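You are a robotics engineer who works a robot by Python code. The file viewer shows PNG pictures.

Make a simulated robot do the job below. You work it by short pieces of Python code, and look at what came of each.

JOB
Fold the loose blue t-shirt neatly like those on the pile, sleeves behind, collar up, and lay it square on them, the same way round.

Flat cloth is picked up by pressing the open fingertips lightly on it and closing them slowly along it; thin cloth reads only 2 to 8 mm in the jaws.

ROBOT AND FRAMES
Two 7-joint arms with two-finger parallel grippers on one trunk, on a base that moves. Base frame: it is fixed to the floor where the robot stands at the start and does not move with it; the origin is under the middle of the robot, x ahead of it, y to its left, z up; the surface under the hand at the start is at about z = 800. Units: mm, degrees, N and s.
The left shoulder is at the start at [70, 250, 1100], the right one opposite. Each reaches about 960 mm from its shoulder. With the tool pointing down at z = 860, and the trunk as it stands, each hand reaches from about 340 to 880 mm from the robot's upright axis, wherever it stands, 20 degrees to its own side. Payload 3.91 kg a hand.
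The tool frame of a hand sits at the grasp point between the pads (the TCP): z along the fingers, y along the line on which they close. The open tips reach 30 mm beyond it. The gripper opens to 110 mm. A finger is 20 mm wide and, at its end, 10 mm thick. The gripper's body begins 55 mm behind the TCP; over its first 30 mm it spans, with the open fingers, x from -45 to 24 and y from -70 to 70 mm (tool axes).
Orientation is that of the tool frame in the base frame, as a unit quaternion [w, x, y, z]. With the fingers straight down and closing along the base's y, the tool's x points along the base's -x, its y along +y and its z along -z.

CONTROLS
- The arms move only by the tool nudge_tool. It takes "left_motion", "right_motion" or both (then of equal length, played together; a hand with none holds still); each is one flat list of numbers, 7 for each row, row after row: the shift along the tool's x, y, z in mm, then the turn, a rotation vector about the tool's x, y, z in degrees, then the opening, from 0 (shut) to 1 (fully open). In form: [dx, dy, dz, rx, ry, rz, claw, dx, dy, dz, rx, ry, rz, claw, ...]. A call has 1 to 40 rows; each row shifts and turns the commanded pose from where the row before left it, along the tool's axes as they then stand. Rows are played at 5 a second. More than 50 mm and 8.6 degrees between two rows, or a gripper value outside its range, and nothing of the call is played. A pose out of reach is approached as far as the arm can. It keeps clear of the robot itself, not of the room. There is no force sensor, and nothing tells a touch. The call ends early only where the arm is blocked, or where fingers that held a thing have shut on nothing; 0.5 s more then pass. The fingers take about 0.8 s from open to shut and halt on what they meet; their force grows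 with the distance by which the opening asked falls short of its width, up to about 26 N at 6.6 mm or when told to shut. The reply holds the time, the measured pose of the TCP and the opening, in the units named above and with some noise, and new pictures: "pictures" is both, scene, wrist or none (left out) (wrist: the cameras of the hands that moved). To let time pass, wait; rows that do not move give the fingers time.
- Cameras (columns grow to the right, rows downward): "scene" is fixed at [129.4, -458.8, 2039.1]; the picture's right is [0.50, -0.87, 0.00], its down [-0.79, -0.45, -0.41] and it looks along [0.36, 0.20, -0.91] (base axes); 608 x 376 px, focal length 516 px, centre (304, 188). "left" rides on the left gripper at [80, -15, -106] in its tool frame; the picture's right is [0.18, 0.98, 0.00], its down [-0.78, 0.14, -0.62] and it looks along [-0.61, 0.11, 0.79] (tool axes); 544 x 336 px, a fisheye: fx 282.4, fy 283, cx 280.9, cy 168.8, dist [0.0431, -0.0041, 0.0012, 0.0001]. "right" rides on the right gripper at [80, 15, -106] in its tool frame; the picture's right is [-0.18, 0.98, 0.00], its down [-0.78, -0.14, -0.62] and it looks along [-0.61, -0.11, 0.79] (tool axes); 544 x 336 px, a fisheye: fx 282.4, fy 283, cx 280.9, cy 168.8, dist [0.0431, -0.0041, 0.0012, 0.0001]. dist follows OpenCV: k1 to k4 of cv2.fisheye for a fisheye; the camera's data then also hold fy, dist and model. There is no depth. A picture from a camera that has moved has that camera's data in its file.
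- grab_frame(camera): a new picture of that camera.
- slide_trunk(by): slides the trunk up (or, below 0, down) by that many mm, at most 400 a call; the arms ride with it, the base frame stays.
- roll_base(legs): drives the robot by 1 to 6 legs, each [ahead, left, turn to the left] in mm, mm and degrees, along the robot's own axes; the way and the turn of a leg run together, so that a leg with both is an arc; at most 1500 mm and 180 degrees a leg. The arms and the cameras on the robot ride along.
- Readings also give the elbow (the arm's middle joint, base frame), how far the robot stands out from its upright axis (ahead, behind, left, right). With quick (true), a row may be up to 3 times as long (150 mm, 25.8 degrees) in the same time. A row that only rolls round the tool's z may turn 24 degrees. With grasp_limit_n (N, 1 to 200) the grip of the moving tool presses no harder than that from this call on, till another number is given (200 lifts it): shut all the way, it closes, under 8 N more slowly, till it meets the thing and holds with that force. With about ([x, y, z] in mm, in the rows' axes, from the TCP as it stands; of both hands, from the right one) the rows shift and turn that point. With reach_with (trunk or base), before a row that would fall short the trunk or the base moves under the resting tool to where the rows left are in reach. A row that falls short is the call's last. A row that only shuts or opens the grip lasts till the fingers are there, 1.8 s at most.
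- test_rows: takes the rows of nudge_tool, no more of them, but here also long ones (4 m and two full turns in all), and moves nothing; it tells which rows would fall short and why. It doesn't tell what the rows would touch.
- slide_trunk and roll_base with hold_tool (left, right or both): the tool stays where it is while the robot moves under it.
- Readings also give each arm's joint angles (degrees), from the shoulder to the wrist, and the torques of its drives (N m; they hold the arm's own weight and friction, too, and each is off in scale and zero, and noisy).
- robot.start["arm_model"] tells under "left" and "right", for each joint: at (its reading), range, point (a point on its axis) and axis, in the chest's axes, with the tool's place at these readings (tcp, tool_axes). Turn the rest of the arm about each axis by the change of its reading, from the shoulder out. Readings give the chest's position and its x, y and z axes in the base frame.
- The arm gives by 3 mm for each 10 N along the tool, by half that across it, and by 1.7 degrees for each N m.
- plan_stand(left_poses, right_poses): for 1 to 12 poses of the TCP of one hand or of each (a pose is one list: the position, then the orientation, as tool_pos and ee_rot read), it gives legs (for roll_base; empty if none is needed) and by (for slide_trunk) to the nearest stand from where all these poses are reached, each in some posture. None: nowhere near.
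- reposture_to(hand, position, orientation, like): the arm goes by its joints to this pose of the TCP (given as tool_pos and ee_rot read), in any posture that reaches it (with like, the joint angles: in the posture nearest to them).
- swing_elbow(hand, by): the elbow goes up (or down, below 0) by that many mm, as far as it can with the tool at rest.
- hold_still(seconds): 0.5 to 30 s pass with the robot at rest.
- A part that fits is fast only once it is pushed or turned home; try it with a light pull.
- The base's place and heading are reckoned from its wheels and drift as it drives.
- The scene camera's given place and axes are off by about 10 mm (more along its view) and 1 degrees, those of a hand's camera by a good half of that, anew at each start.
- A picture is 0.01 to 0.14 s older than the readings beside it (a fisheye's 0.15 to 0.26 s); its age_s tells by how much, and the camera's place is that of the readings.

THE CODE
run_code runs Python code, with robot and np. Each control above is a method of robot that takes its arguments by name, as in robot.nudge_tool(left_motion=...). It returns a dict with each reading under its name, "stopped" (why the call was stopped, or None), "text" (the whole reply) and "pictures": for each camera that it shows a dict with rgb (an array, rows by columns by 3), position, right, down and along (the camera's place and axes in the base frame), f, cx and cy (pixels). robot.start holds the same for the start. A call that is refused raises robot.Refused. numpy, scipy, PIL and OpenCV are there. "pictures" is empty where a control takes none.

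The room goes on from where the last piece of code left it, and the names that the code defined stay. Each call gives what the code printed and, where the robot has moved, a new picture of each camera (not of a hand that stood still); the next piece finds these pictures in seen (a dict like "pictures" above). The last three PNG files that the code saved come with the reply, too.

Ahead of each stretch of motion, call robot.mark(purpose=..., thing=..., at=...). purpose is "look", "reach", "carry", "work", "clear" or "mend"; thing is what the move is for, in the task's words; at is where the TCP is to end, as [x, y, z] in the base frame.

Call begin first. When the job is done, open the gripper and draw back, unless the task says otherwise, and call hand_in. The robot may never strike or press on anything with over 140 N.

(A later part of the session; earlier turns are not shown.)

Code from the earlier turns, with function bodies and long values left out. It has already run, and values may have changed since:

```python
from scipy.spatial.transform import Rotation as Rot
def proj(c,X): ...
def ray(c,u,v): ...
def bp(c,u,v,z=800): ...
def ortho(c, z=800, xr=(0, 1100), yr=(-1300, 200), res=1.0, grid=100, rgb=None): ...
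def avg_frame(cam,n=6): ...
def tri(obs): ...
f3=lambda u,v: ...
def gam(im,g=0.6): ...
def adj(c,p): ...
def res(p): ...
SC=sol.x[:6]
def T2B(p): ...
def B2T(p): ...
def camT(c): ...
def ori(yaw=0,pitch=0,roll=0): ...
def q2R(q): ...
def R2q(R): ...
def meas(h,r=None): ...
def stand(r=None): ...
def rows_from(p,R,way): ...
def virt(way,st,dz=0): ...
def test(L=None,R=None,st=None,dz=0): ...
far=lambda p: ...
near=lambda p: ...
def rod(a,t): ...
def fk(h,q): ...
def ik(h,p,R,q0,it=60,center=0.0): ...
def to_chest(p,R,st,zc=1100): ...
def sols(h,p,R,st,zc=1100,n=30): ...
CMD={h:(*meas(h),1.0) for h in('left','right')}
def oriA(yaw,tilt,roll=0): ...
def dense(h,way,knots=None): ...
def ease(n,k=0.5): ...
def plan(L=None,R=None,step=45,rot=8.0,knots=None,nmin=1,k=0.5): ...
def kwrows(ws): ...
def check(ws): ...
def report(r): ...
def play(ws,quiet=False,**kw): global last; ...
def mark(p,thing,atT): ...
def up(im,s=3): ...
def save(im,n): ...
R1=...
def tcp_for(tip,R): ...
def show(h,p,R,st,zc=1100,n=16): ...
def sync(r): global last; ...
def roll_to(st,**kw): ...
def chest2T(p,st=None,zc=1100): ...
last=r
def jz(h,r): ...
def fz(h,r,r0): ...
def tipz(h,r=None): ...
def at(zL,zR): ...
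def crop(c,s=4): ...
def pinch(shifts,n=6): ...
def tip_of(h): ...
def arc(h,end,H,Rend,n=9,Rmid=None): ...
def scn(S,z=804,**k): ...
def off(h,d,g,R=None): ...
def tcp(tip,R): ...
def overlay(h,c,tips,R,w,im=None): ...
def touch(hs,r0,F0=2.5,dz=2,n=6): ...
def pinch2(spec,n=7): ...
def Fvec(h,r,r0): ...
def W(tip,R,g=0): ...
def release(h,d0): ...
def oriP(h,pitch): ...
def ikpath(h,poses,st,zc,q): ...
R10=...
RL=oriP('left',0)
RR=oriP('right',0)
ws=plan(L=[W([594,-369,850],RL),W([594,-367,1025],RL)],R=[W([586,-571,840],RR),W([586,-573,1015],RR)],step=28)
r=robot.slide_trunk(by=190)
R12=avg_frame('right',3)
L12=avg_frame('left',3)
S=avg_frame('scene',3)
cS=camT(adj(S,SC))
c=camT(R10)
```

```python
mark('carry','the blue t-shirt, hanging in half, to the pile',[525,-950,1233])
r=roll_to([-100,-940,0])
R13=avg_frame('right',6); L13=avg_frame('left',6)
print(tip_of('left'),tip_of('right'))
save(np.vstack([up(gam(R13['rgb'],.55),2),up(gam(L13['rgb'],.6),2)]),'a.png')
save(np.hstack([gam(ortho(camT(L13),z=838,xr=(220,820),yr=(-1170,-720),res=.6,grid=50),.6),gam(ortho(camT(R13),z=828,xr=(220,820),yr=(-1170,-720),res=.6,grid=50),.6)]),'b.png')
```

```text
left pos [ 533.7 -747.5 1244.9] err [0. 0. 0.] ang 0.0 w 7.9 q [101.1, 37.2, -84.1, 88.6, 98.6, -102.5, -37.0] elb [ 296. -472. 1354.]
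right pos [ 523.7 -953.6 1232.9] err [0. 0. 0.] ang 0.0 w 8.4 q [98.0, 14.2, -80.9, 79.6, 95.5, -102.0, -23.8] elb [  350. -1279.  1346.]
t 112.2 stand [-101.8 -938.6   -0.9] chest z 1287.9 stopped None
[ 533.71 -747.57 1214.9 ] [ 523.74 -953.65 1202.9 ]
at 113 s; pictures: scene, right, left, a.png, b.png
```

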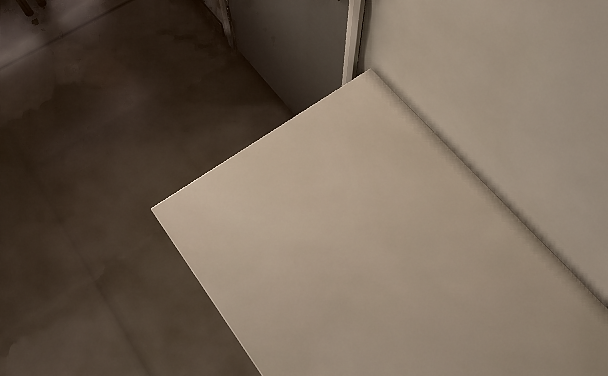

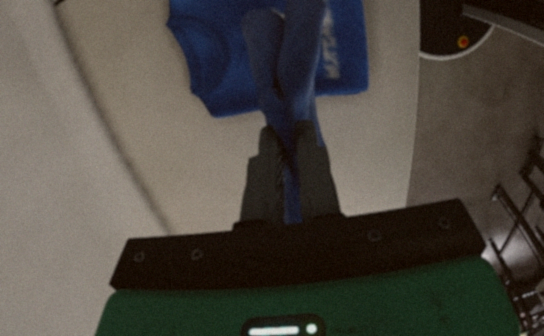

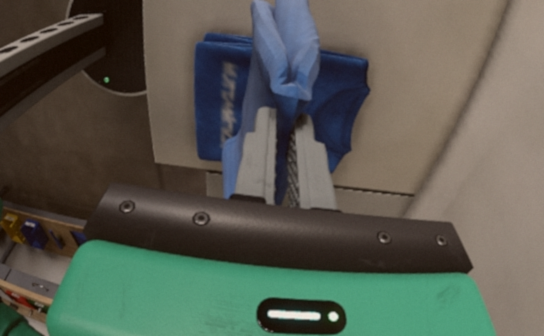

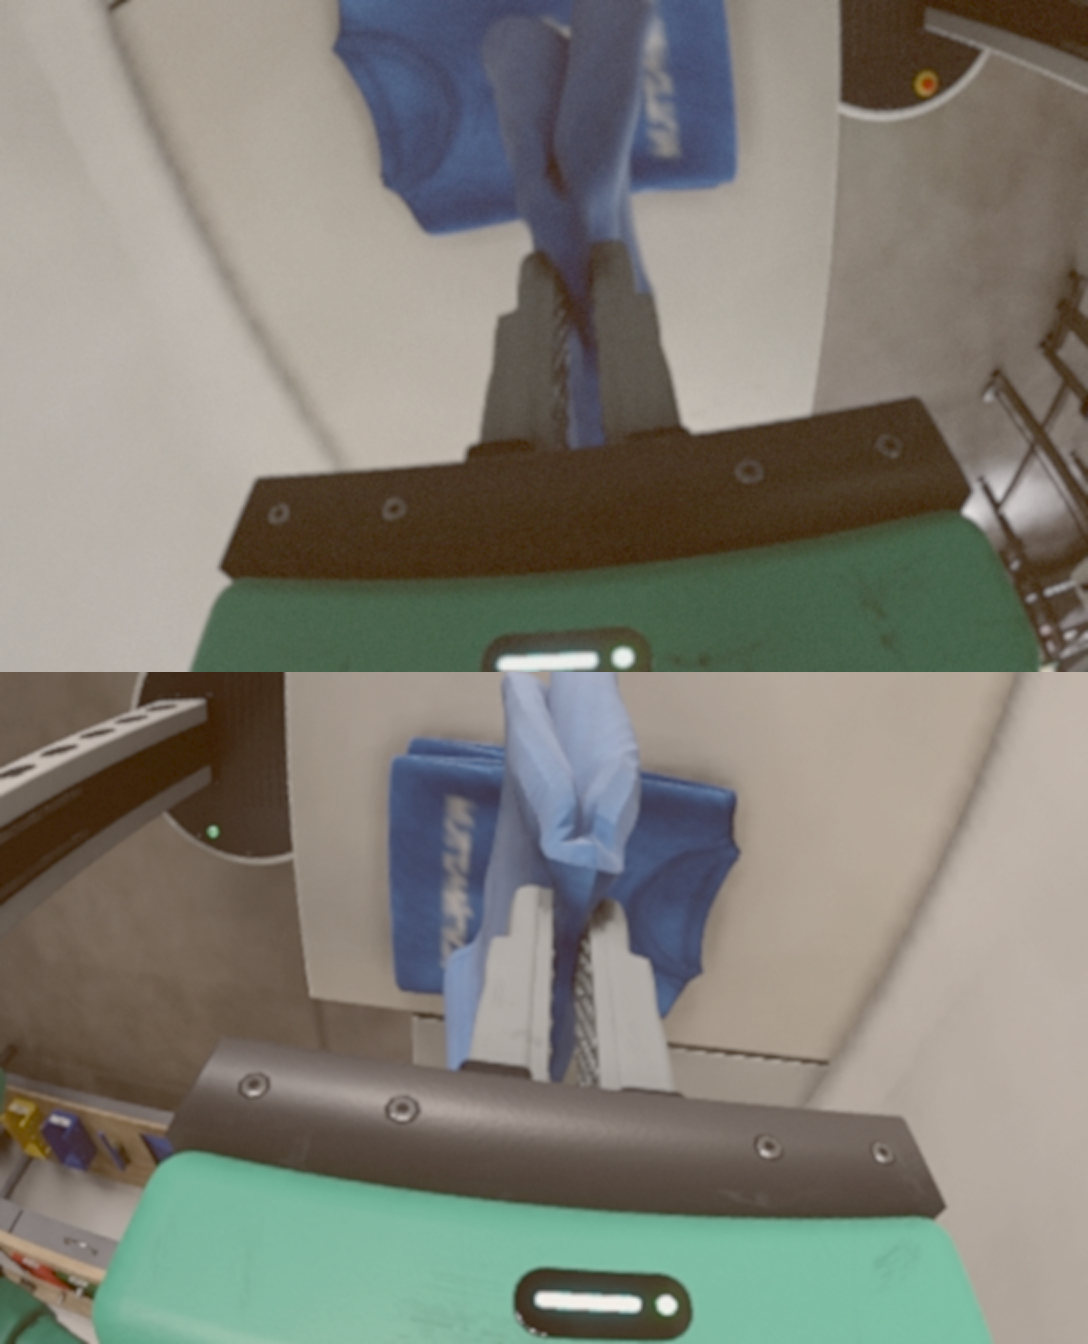

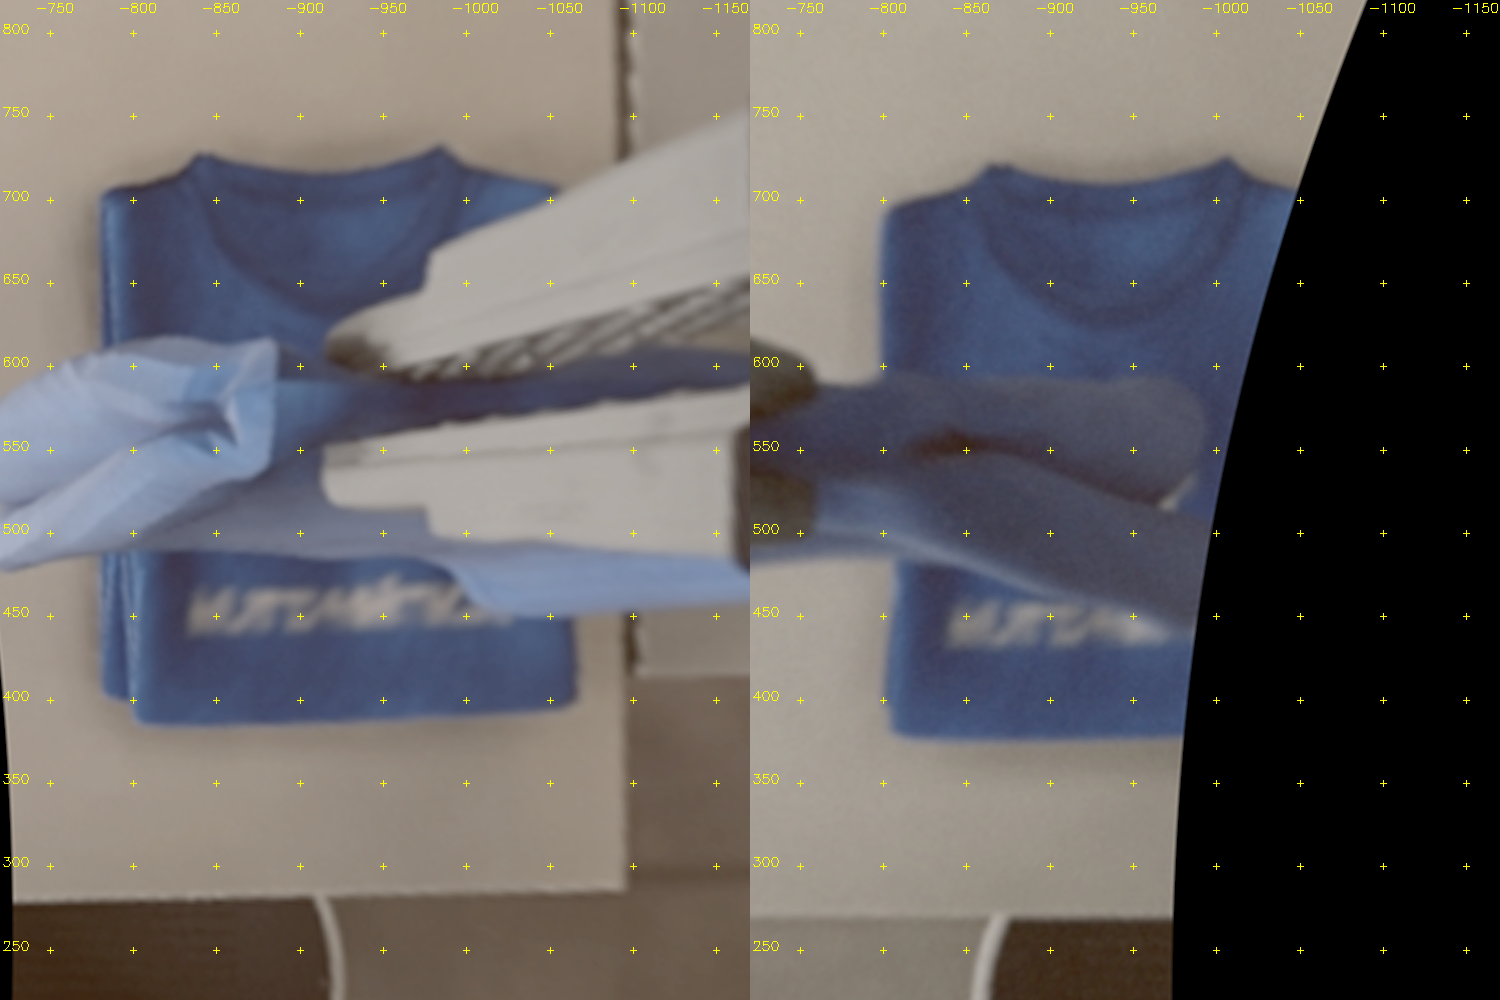

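```python
def pair(u,v,z,pitch,yaw=1.4,half=103,g=0):
    A=Rot.from_euler('z',yaw,degrees=True).as_matrix(); out={}
    for h,s in(('left',1),('right',-1)):
        tip=np.array([u,v,z],float)+A@[0,s*half,0]+[s*5,0,s*5]
        out[h]=W(tip,A@oriP(h,pitch),g)
    return out
def path(ps,**k):
    Q=[pair(*p) for p in ps]; return plan(L=[q['left'] for q in Q],R=[q['right'] for q in Q],**k)
ws=path([(680,-895,1210,22),(800,-920,1200,38),(832,-922,1165,42),(812,-922,1122,42)],step=32,rot=6)
if check(ws):
    mark('carry','the folded blue t-shirt onto the pile',ws['right'][-1][0]); r=play(ws)
    R14=avg_frame('right',4); L14=avg_frame('left',4)
    save(np.vstack([up(gam(R14['rgb'],.55),2),up(gam(L14['rgb'],.6),2)]),'a.png')
```

```text
16 rows: every row is in reach
left pos [ 793.  -821.7 1149.3] err [-1.4 -2.2  0. ] ang 0.2 w 7.6 q [91.6, 16.3, -92.1, 54.9, 61.7, -58.9, -40.6] elb [ 360. -605. 1298.]
right pos [  788.4 -1026.7  1139.7] err [-1.  -1.2  0.4] ang 0.5 w 8.0 q [89.6, 10.9, -89.3, 51.8, 60.1, -58.5, -43.0] elb [  360. -1254.  1285.]
t 117.8 stand [-101.7 -938.5   -0.9] chest z 1286.8 stopped None
at 119 s; pictures: scene, right, left, a.png
```

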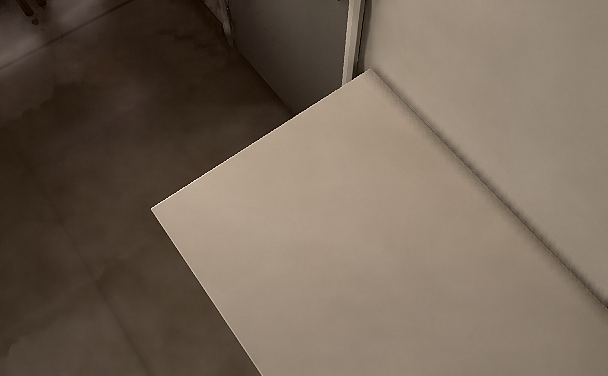

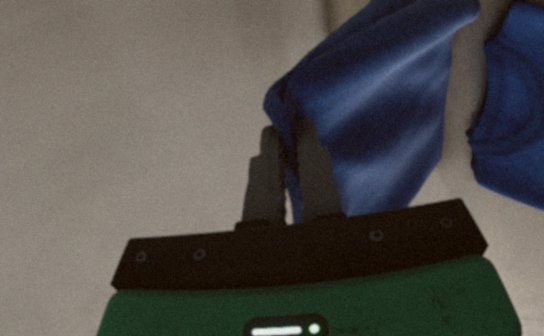

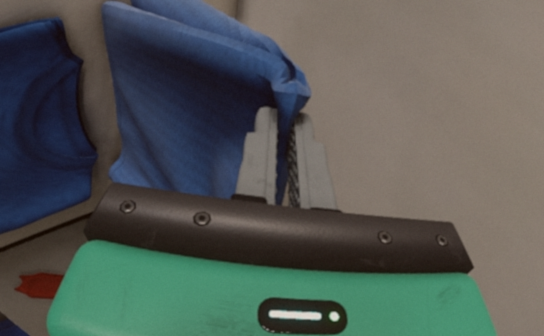

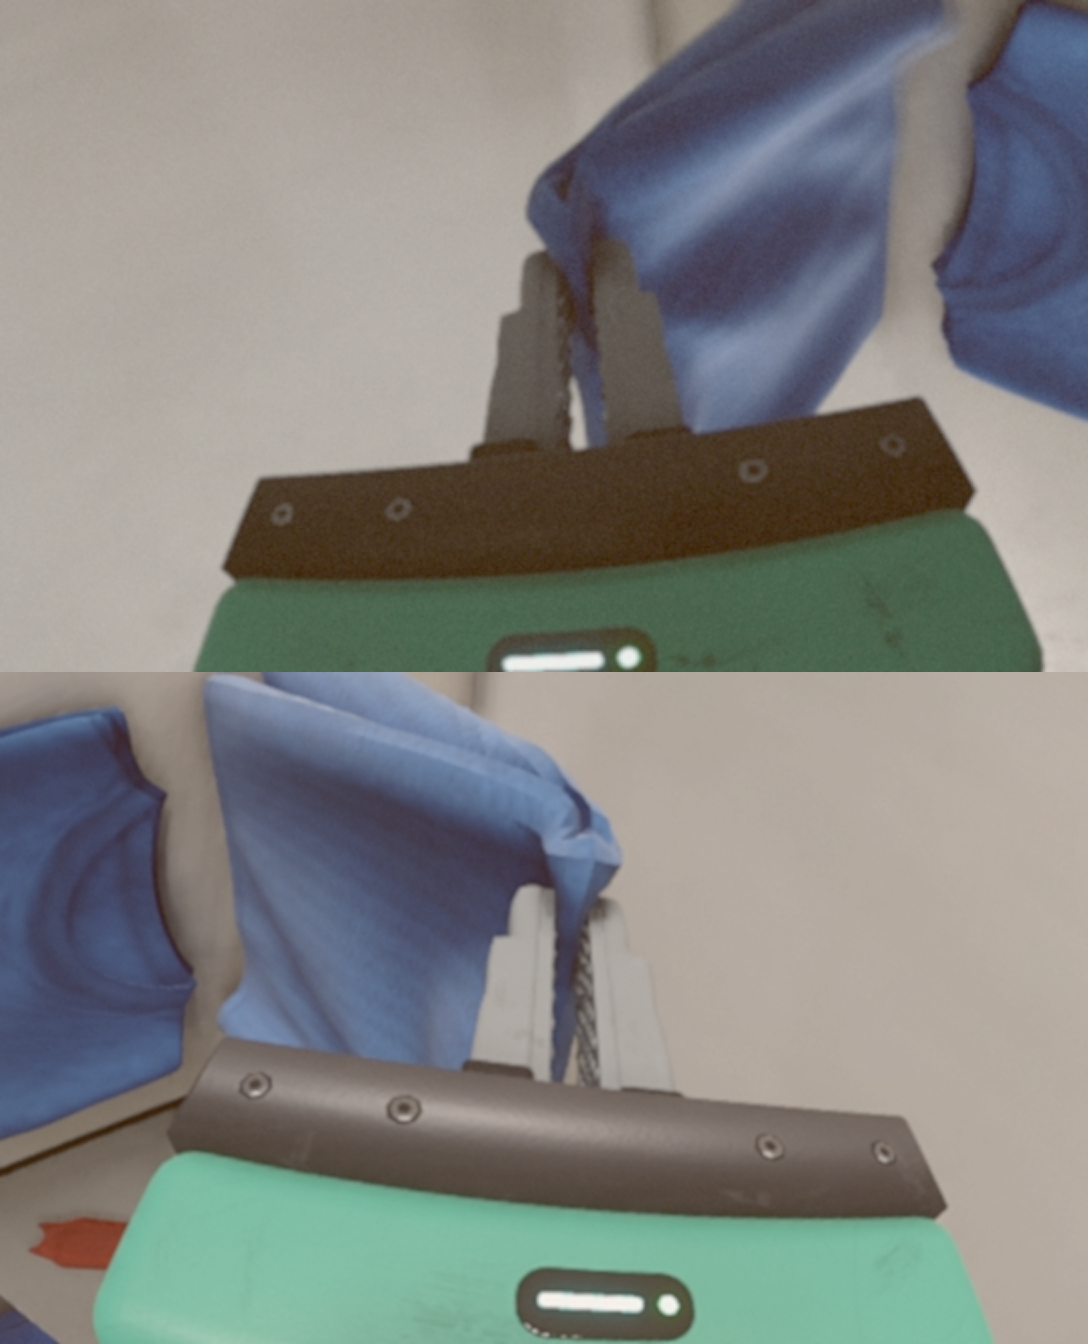

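```python
R14=avg_frame('right',4); L14=avg_frame('left',4)
def corr(c,h):
    c=camT(c); s=1 if h=='left' else -1; c['position']=c['position']-s*np.array([5,5,5.]); return c
A=corr(L14,'left'); B=corr(R14,'right')
print('hem left corner',tri([(A,(103.5,4)),(B,(441,160))]))
print('pile tip right',tri([(A,(96.5,156)),(B,(484,45))]))
print('pile tip left',tri([(A,(82.5,62)),(B,(466,133))]))
print('pile sh left',tri([(A,(60,19)),(B,(477,182))]))
save(np.hstack([up(gam(L14['rgb'][:200,:300],.6),3),up(gam(R14['rgb'][:200,244:],.55),3)]),'a.png')
```

```text
hem left corner (array([ 776.04, -795.05,  796.87]), [array([-0.7,  0.1]), array([-0.5, -0.1])])
pile tip right (array([  740.21, -1010.18,   824.55]), [array([ 0.1, -0. ]), array([0.2, 0. ])])
pile tip left (array([ 743.29, -867.92,  807.51]), [array([ 0.2, -0. ]), array([0.2, 0. ])])
pile sh left (array([ 710.33, -803.45,  831.24]), [array([-5.7,  1.2]), array([-4. , -1.2])])
at 119 s; pictures: a.png
```

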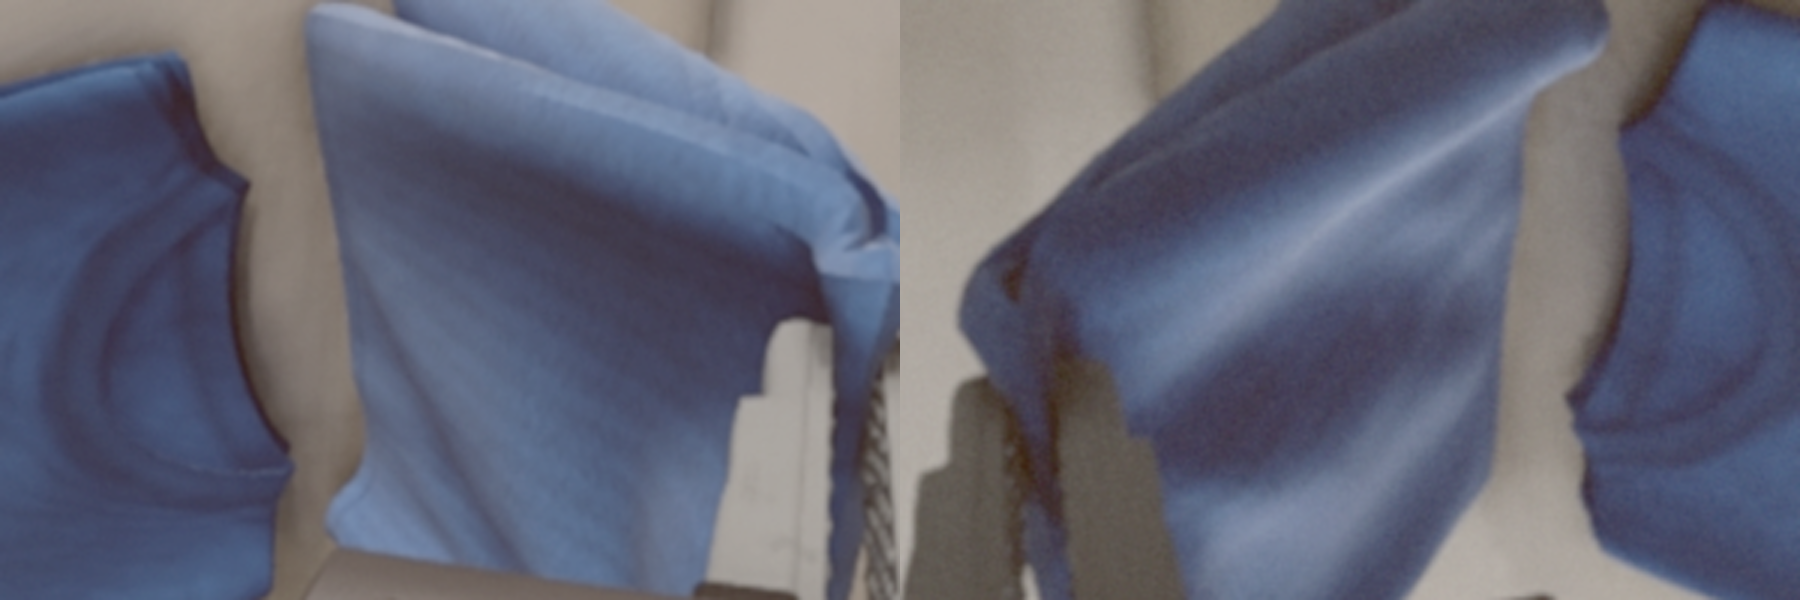

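```python
ws=path([(772,-924,1132,42),(705,-927,1131,43),(645,-930,1112,44),(600,-932,1082,45)],step=22,rot=6,k=.3)
if check(ws):
    r=play(ws)
    R15=avg_frame('right',4); L15=avg_frame('left',4)
    save(np.vstack([up(gam(R15['rgb'],.55),2),up(gam(L15['rgb'],.6),2)]),'a.png')
```

```text
12 rows: every row is in reach
left pos [ 579.4 -831.6 1108.2] err [-1.9 -2.1 -0. ] ang 0.4 w 7.6 q [90.2, 34.3, -97.1, 106.5, 43.2, -74.4, -6.3] elb [ 314. -489. 1290.]
right pos [  574.6 -1036.3  1098.1] err [-1.7 -0.8 -0.1] ang 0.1 w 8.0 q [87.3, 31.1, -95.0, 105.4, 41.3, -73.7, -8.6] elb [  313. -1388.  1273.]
t 121.9 stand [-101.7 -938.5   -0.9] chest z 1290.7 stopped None
at 122 s; pictures: scene, right, left, a.png
```

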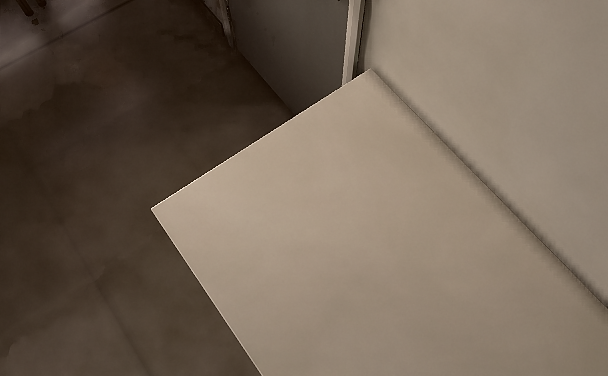

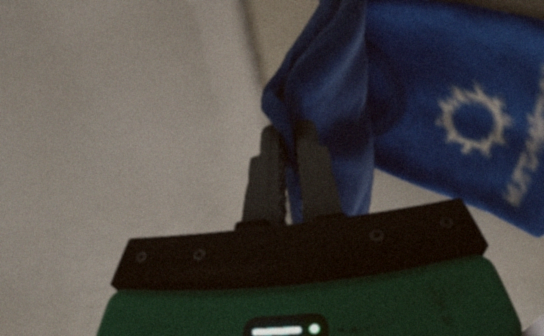

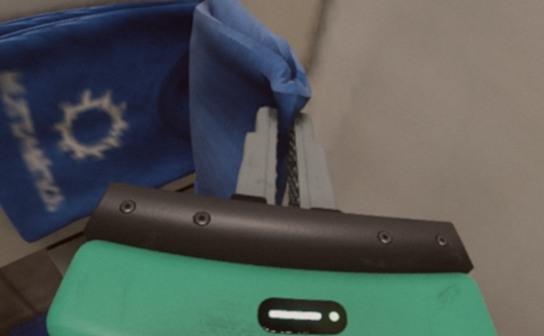

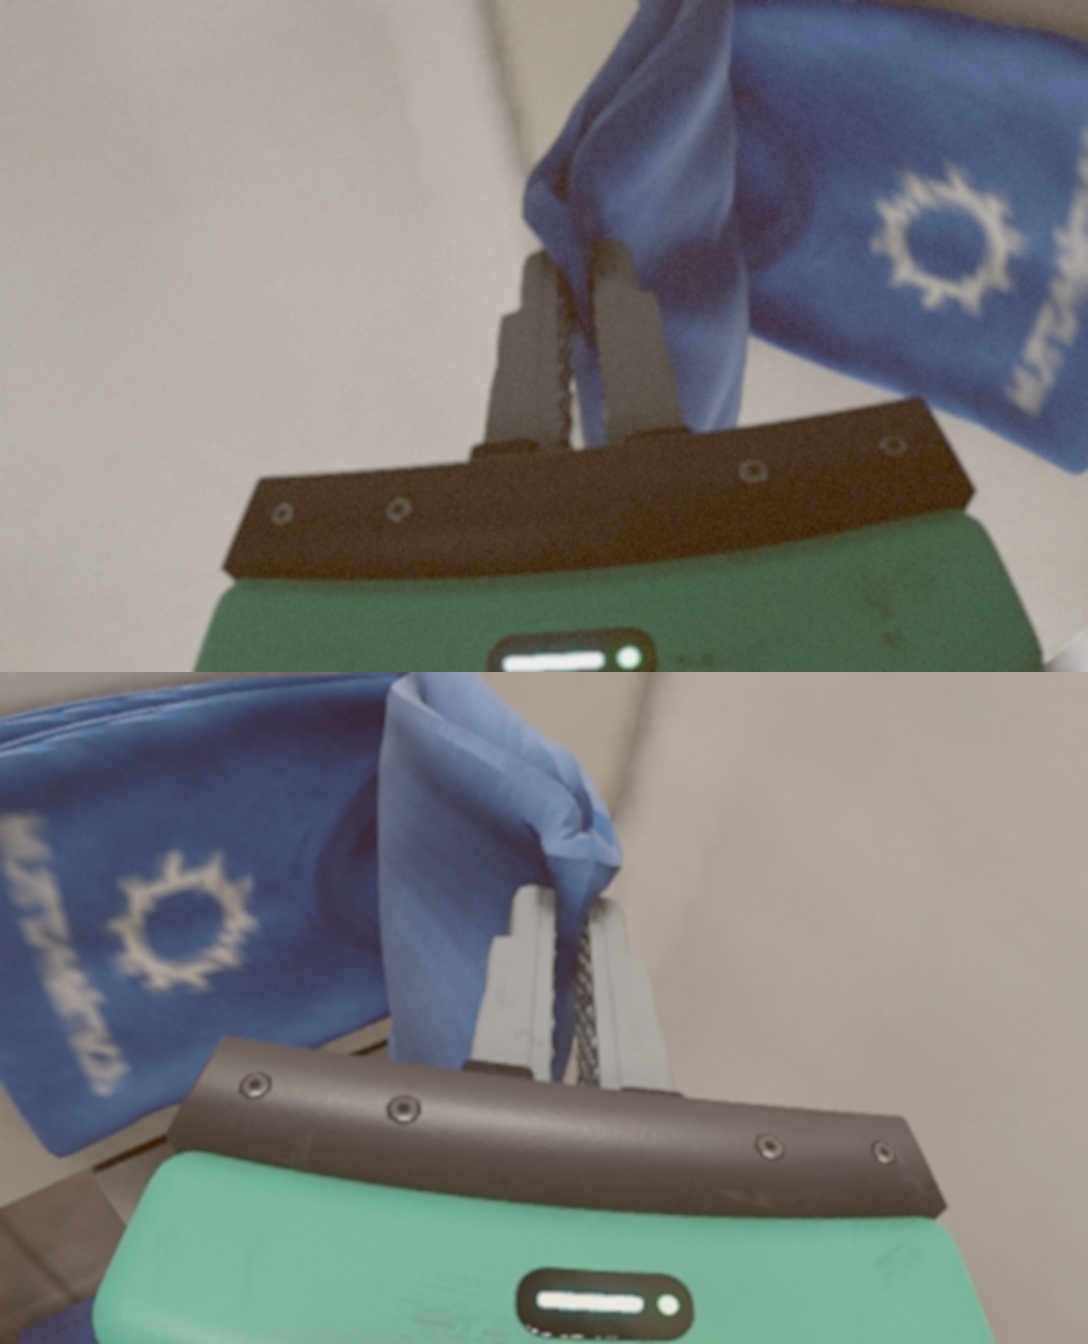

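```python
save(np.hstack([gam(ortho(corr(L15,'left'),z=829,xr=(330,780),yr=(-1130,-740),res=.55,grid=50),.6),gam(ortho(corr(R15,'right'),z=829,xr=(330,780),yr=(-1130,-740),res=.55,grid=50),.6)]),'c.png')
ws=path([(540,-934,1027,46),(476,-936,956,48)],step=22,rot=6,k=.3)
if check(ws):
    r=play(ws)
    R16=avg_frame('right',4); L16=avg_frame('left',4)
    save(np.vstack([up(gam(R16['rgb'],.55),2),up(gam(L16['rgb'],.6),2)]),'a.png')
    save(np.hstack([gam(ortho(corr(L16,'left'),z=829,xr=(330,780),yr=(-1130,-740),res=.55,grid=50),.6),gam(ortho(corr(R16,'right'),z=829,xr=(330,780),yr=(-1130,-740),res=.55,grid=50),.6)]),'b.png')
```

```text
10 rows: every row is in reach
left pos [ 455.2 -835.   981. ] err [-0.9 -1.4 -0.1] ang 0.2 w 7.6 q [77.4, 35.4, -106.7, 121.8, 19.4, -82.8, 12.5] elb [ 300. -482. 1209.]
right pos [  450.3 -1039.8   970.6] err [-0.9 -0.3 -0.5] ang 0.6 w 7.9 q [74.5, 33.7, -105.0, 120.5, 17.3, -80.4, 9.3] elb [  291. -1404.  1191.]
t 125.4 stand [-101.7 -938.5   -0.9] chest z 1287.7 stopped None
at 126 s; pictures: scene, right, left, c.png, a.png, b.png
```

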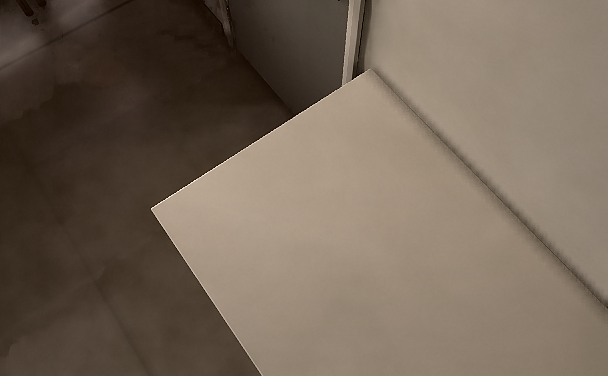

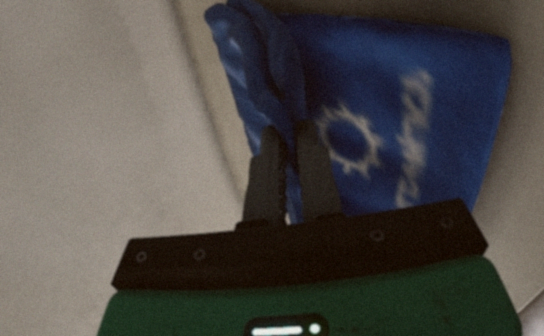

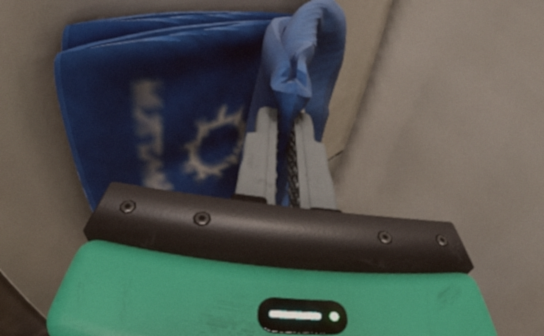

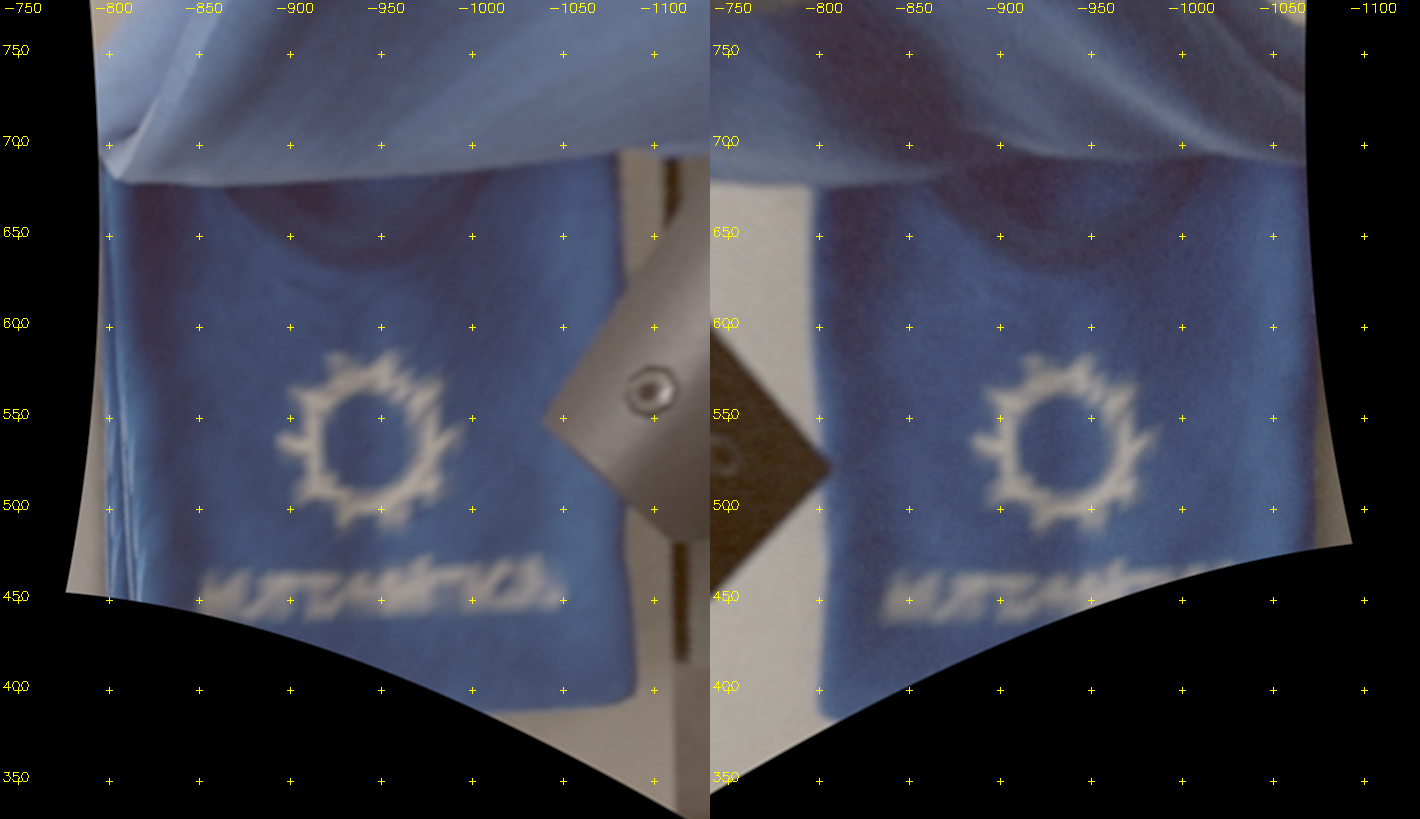

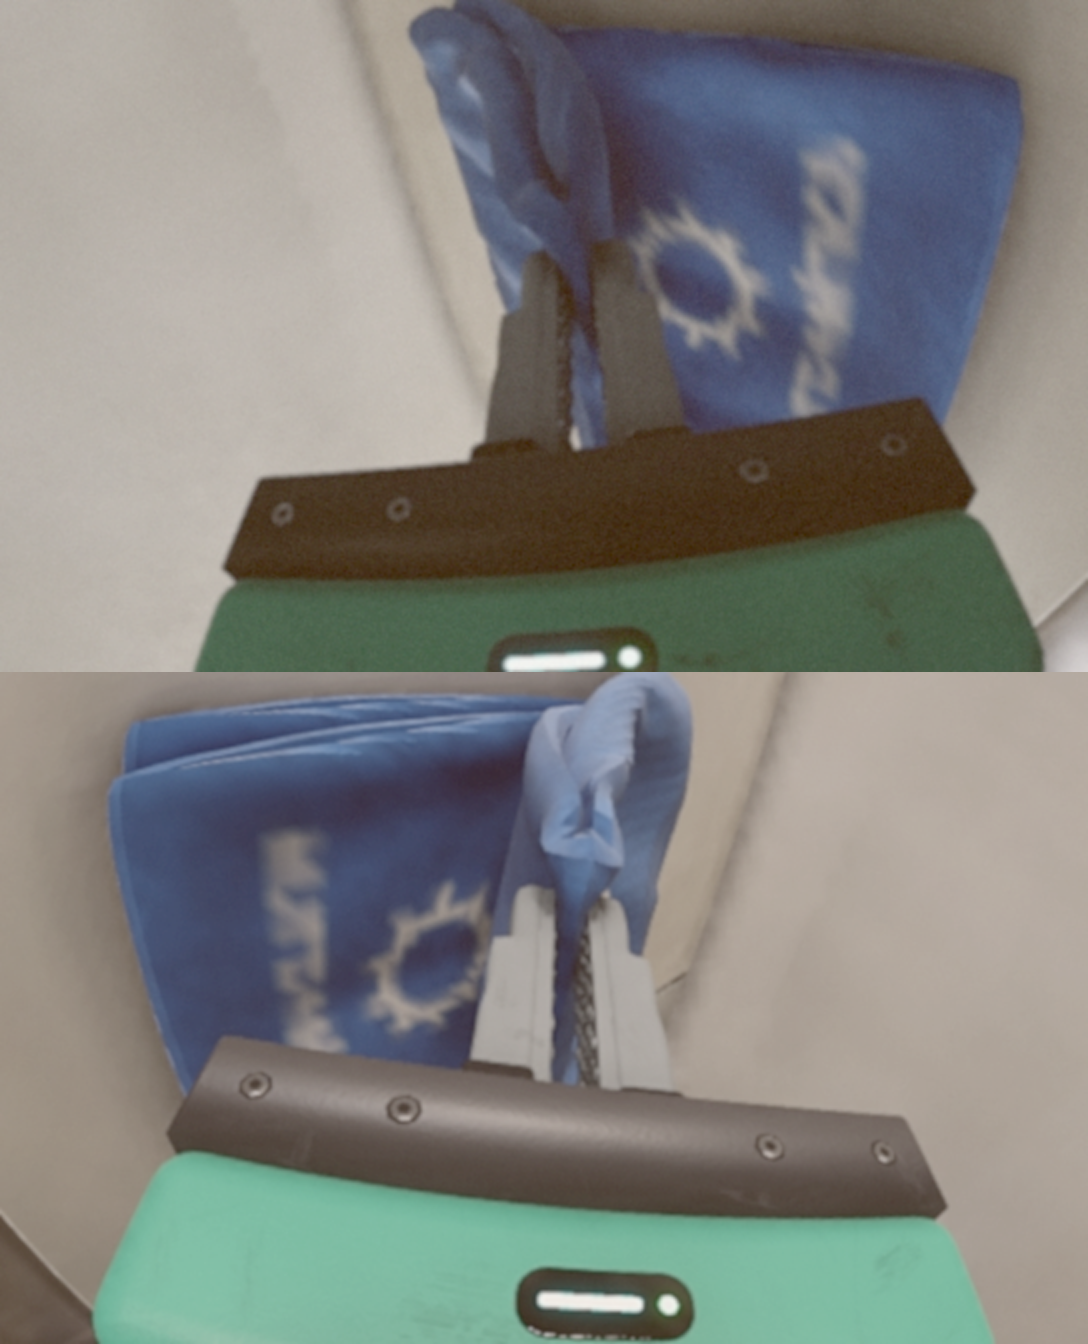

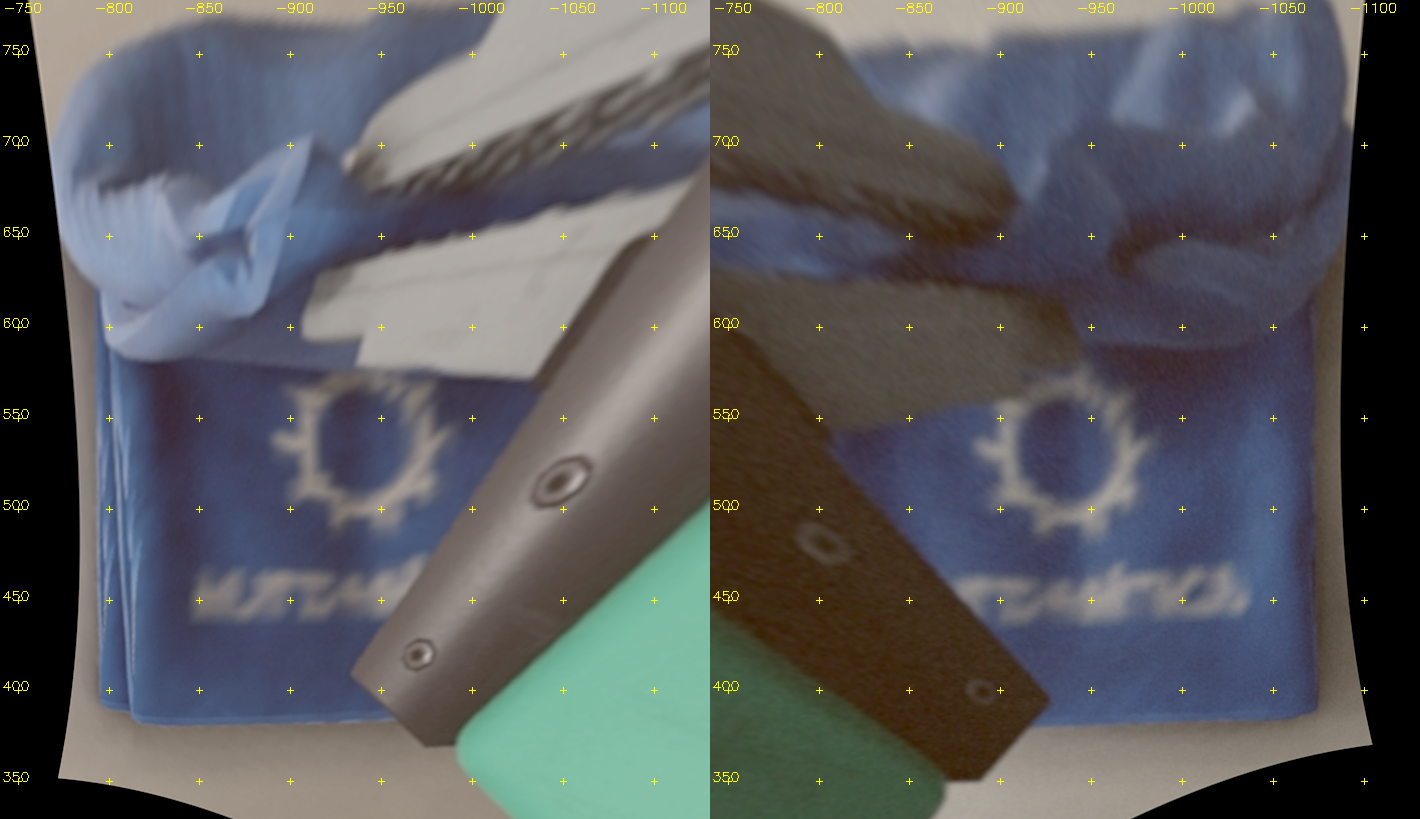

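```python
ws=path([(432,-939,895,53),(410,-941,864,57),(403,-941,850,58)],step=18,rot=5,k=.5)
if check(ws):
    mark('carry','the folded blue t-shirt onto the pile',ws['right'][-1][0]); r0=last; r=play(ws)
    print(fz('left',r,r0),fz('right',r,r0))
    R17=avg_frame('right',4); L17=avg_frame('left',4)
    save(np.vstack([up(gam(R17['rgb'],.55),2),up(gam(L17['rgb'],.6),2)]),'a.png')
    save(np.hstack([gam(ortho(corr(L17,'left'),z=845,xr=(330,800),yr=(-1130,-740),res=.55,grid=50),.6),gam(ortho(corr(R17,'right'),z=845,xr=(330,800),yr=(-1130,-740),res=.55,grid=50),.6)]),'b.png')
```

```text
10 rows: every row is in reach
left pos [ 378.4 -839.8  871.8] err [-1.6 -1.1  0.9] ang 0.1 w 7.6 q [62.5, 30.7, -118.0, 119.0, -9.1, -91.2, 25.5] elb [ 281. -509. 1118.]
right pos [  374.5 -1044.3   862.1] err [-0.6  0.3  1.2] ang 0.5 w 8.0 q [59.7, 31.0, -116.2, 117.7, -12.8, -87.0, 21.8] elb [  260. -1389.  1103.]
t 128.0 stand [-101.7 -938.5   -0.9] chest z 1288.6 stopped None
6.9848396397885955 8.72379178256637
at 128 s; pictures: scene, right, left, a.png, b.png
```

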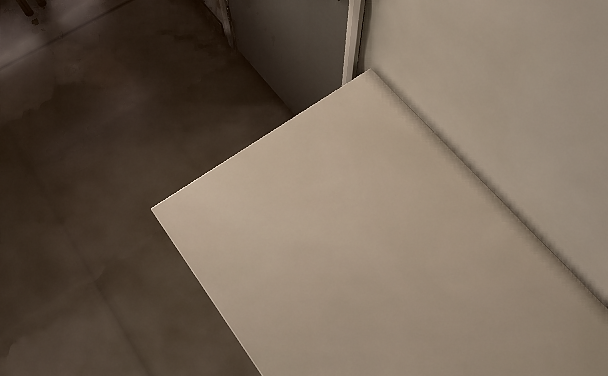

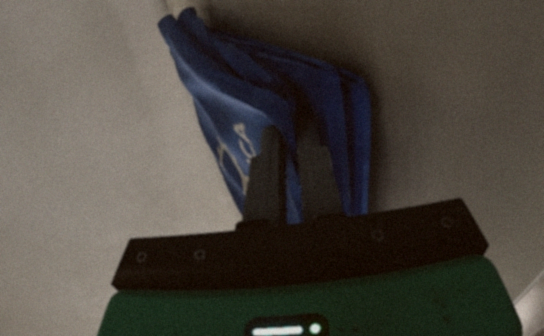

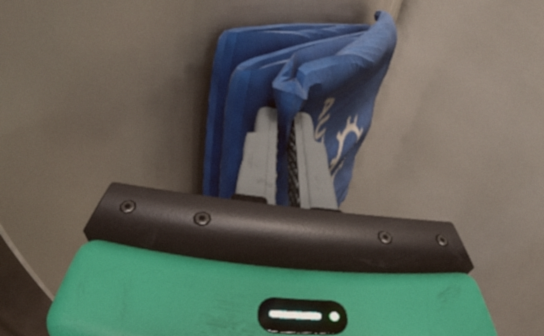

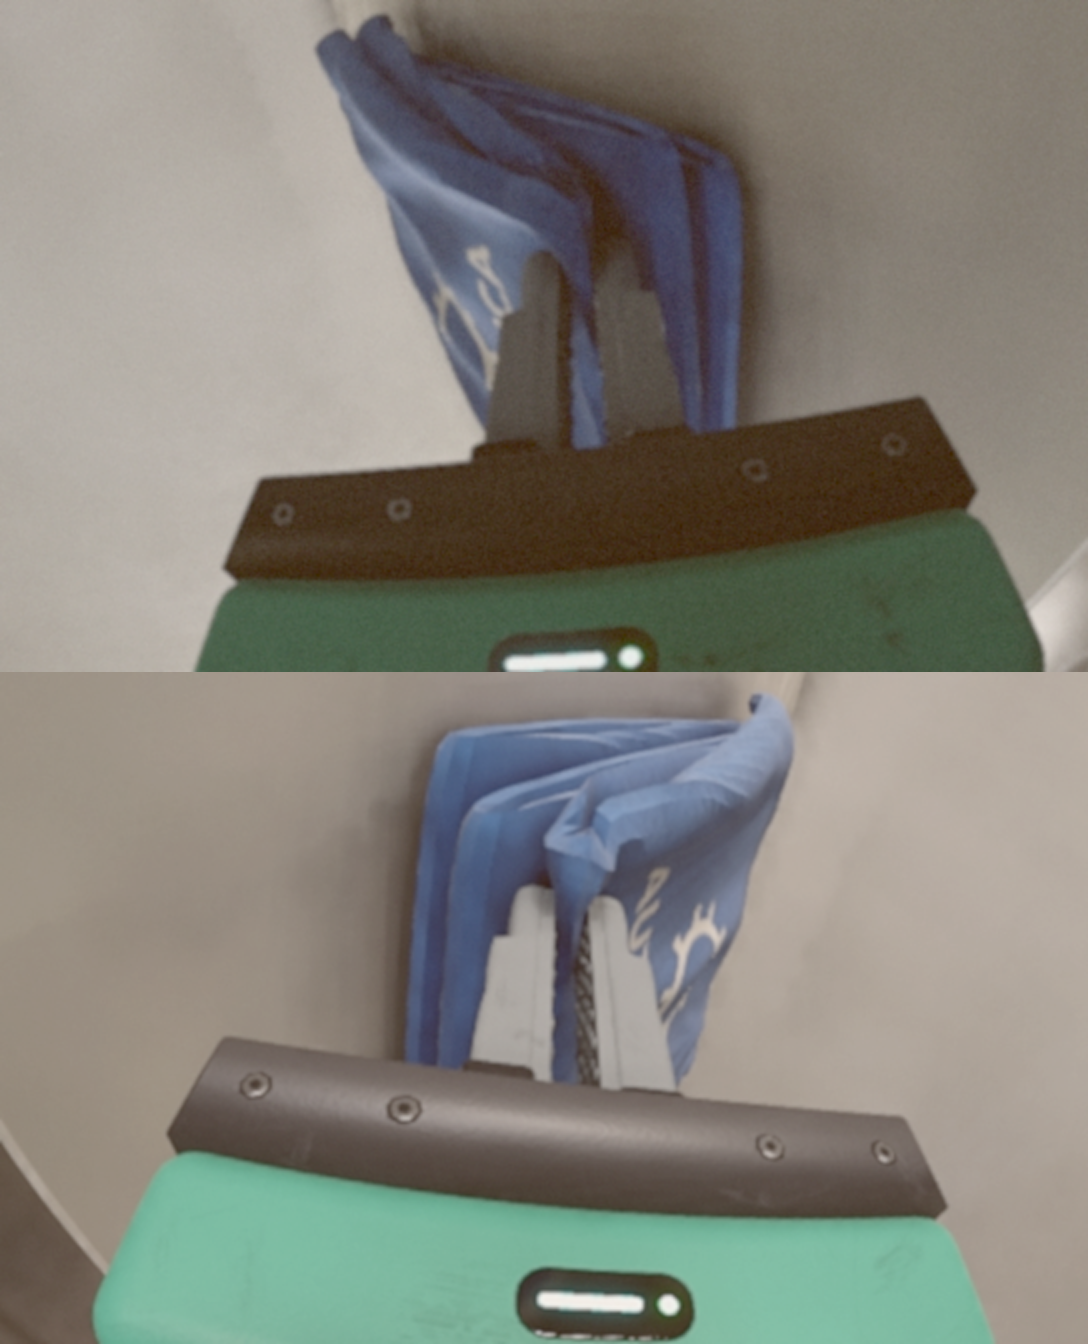

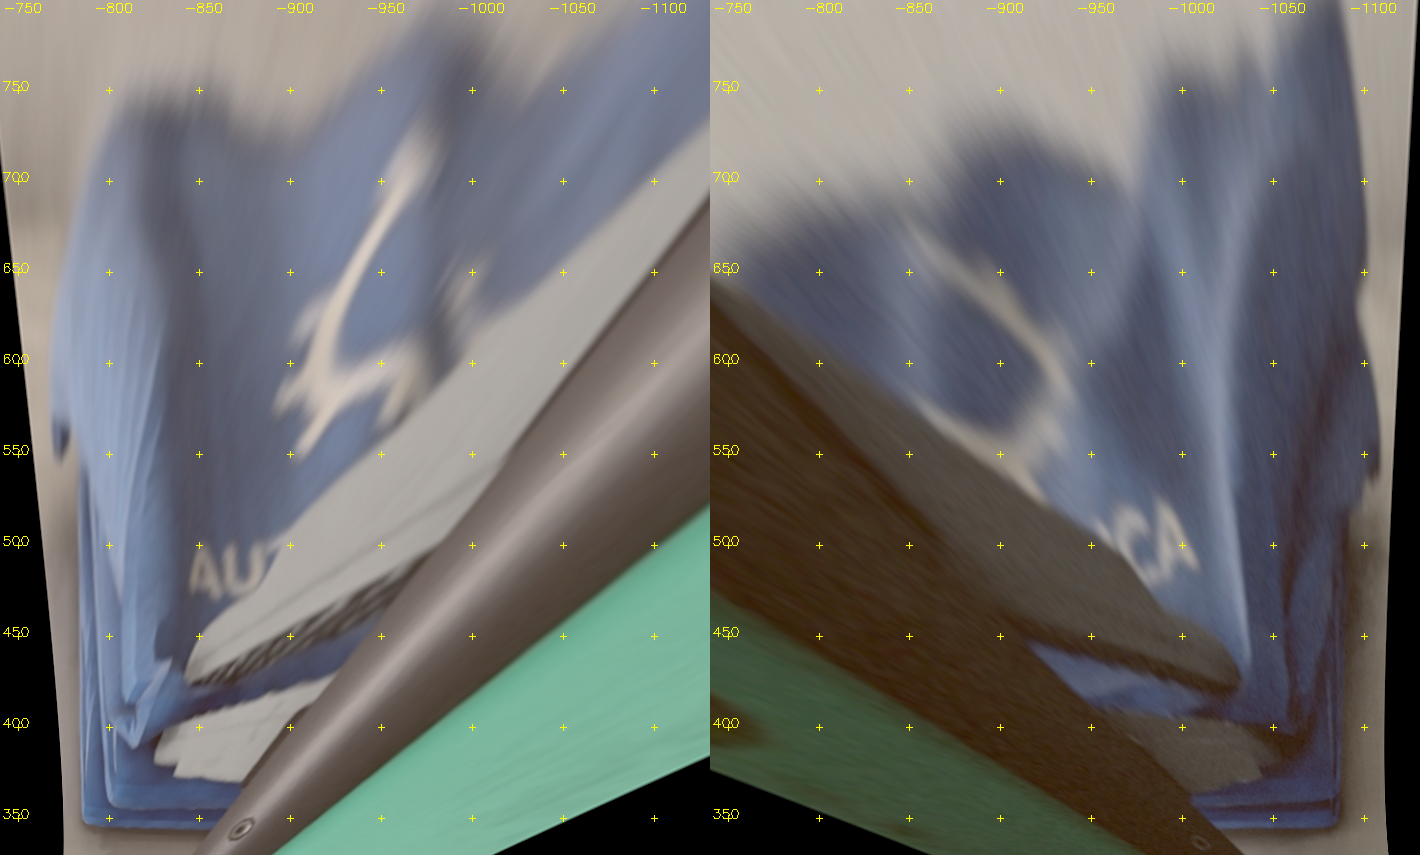

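```python
g1=22/110
Q=[pair(403,-941,851,58,g=g1*.5),pair(402,-941,853,58,g=g1),pair(396,-941,854,58,g=g1),pair(384,-941,855,58,g=g1),pair(368,-941,858,58,g=g1),pair(352,-941,866,57,g=g1),pair(342,-941,885,54,g=g1)]
ws={h:[q[h] for q in Q] for h in('left','right')}
sv=dict(CMD)
for h in ws: CMD[h]=ws[h][-1]
w2=path([(360,-941,960,40,1.4,112,.5),(450,-941,1050,18,1.4,135,.9),(520,-941,1085,5,1.4,150,1.)],step=40,rot=7,k=.3)
CMD.update(sv)
for h in ws: ws[h]=ws[h]+w2[h]
if check(ws):
    mark('clear','let go of the folded blue t-shirt',ws['right'][-1][0]); r=play(ws)
    R18=avg_frame('right',6); L18=avg_frame('left',6)
    save(np.vstack([up(gam(R18['rgb'],.55),2),up(gam(L18['rgb'],.6),2)]),'a.png')
    save(np.hstack([gam(ortho(corr(L18,'left'),z=845,xr=(300,830),yr=(-1150,-730),res=.55,grid=50),.6),gam(ortho(corr(R18,'right'),z=845,xr=(300,830),yr=(-1150,-730),res=.55,grid=50),.6)]),'b.png')
```

```text
17 rows: every row is in reach
left pos [ 518.3 -792.4 1118.8] err [-0.4 -1.3 -1.1] ang 0.2 w 109.7 q [88.7, 36.6, -84.8, 98.0, 85.0, -92.0, -26.9] elb [ 305. -476. 1282.]
right pos [  516.1 -1091.7  1108.3] err [ 0.  -0.7 -1.6] ang 0.3 w 109.6 q [86.9, 34.5, -83.9, 97.2, 83.5, -91.7, -29.9] elb [  301. -1408.  1272.]
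t 132.6 stand [-101.7 -938.5   -0.9] chest z 1287.8 stopped None
at 133 s; pictures: scene, right, left, a.png, b.png
```

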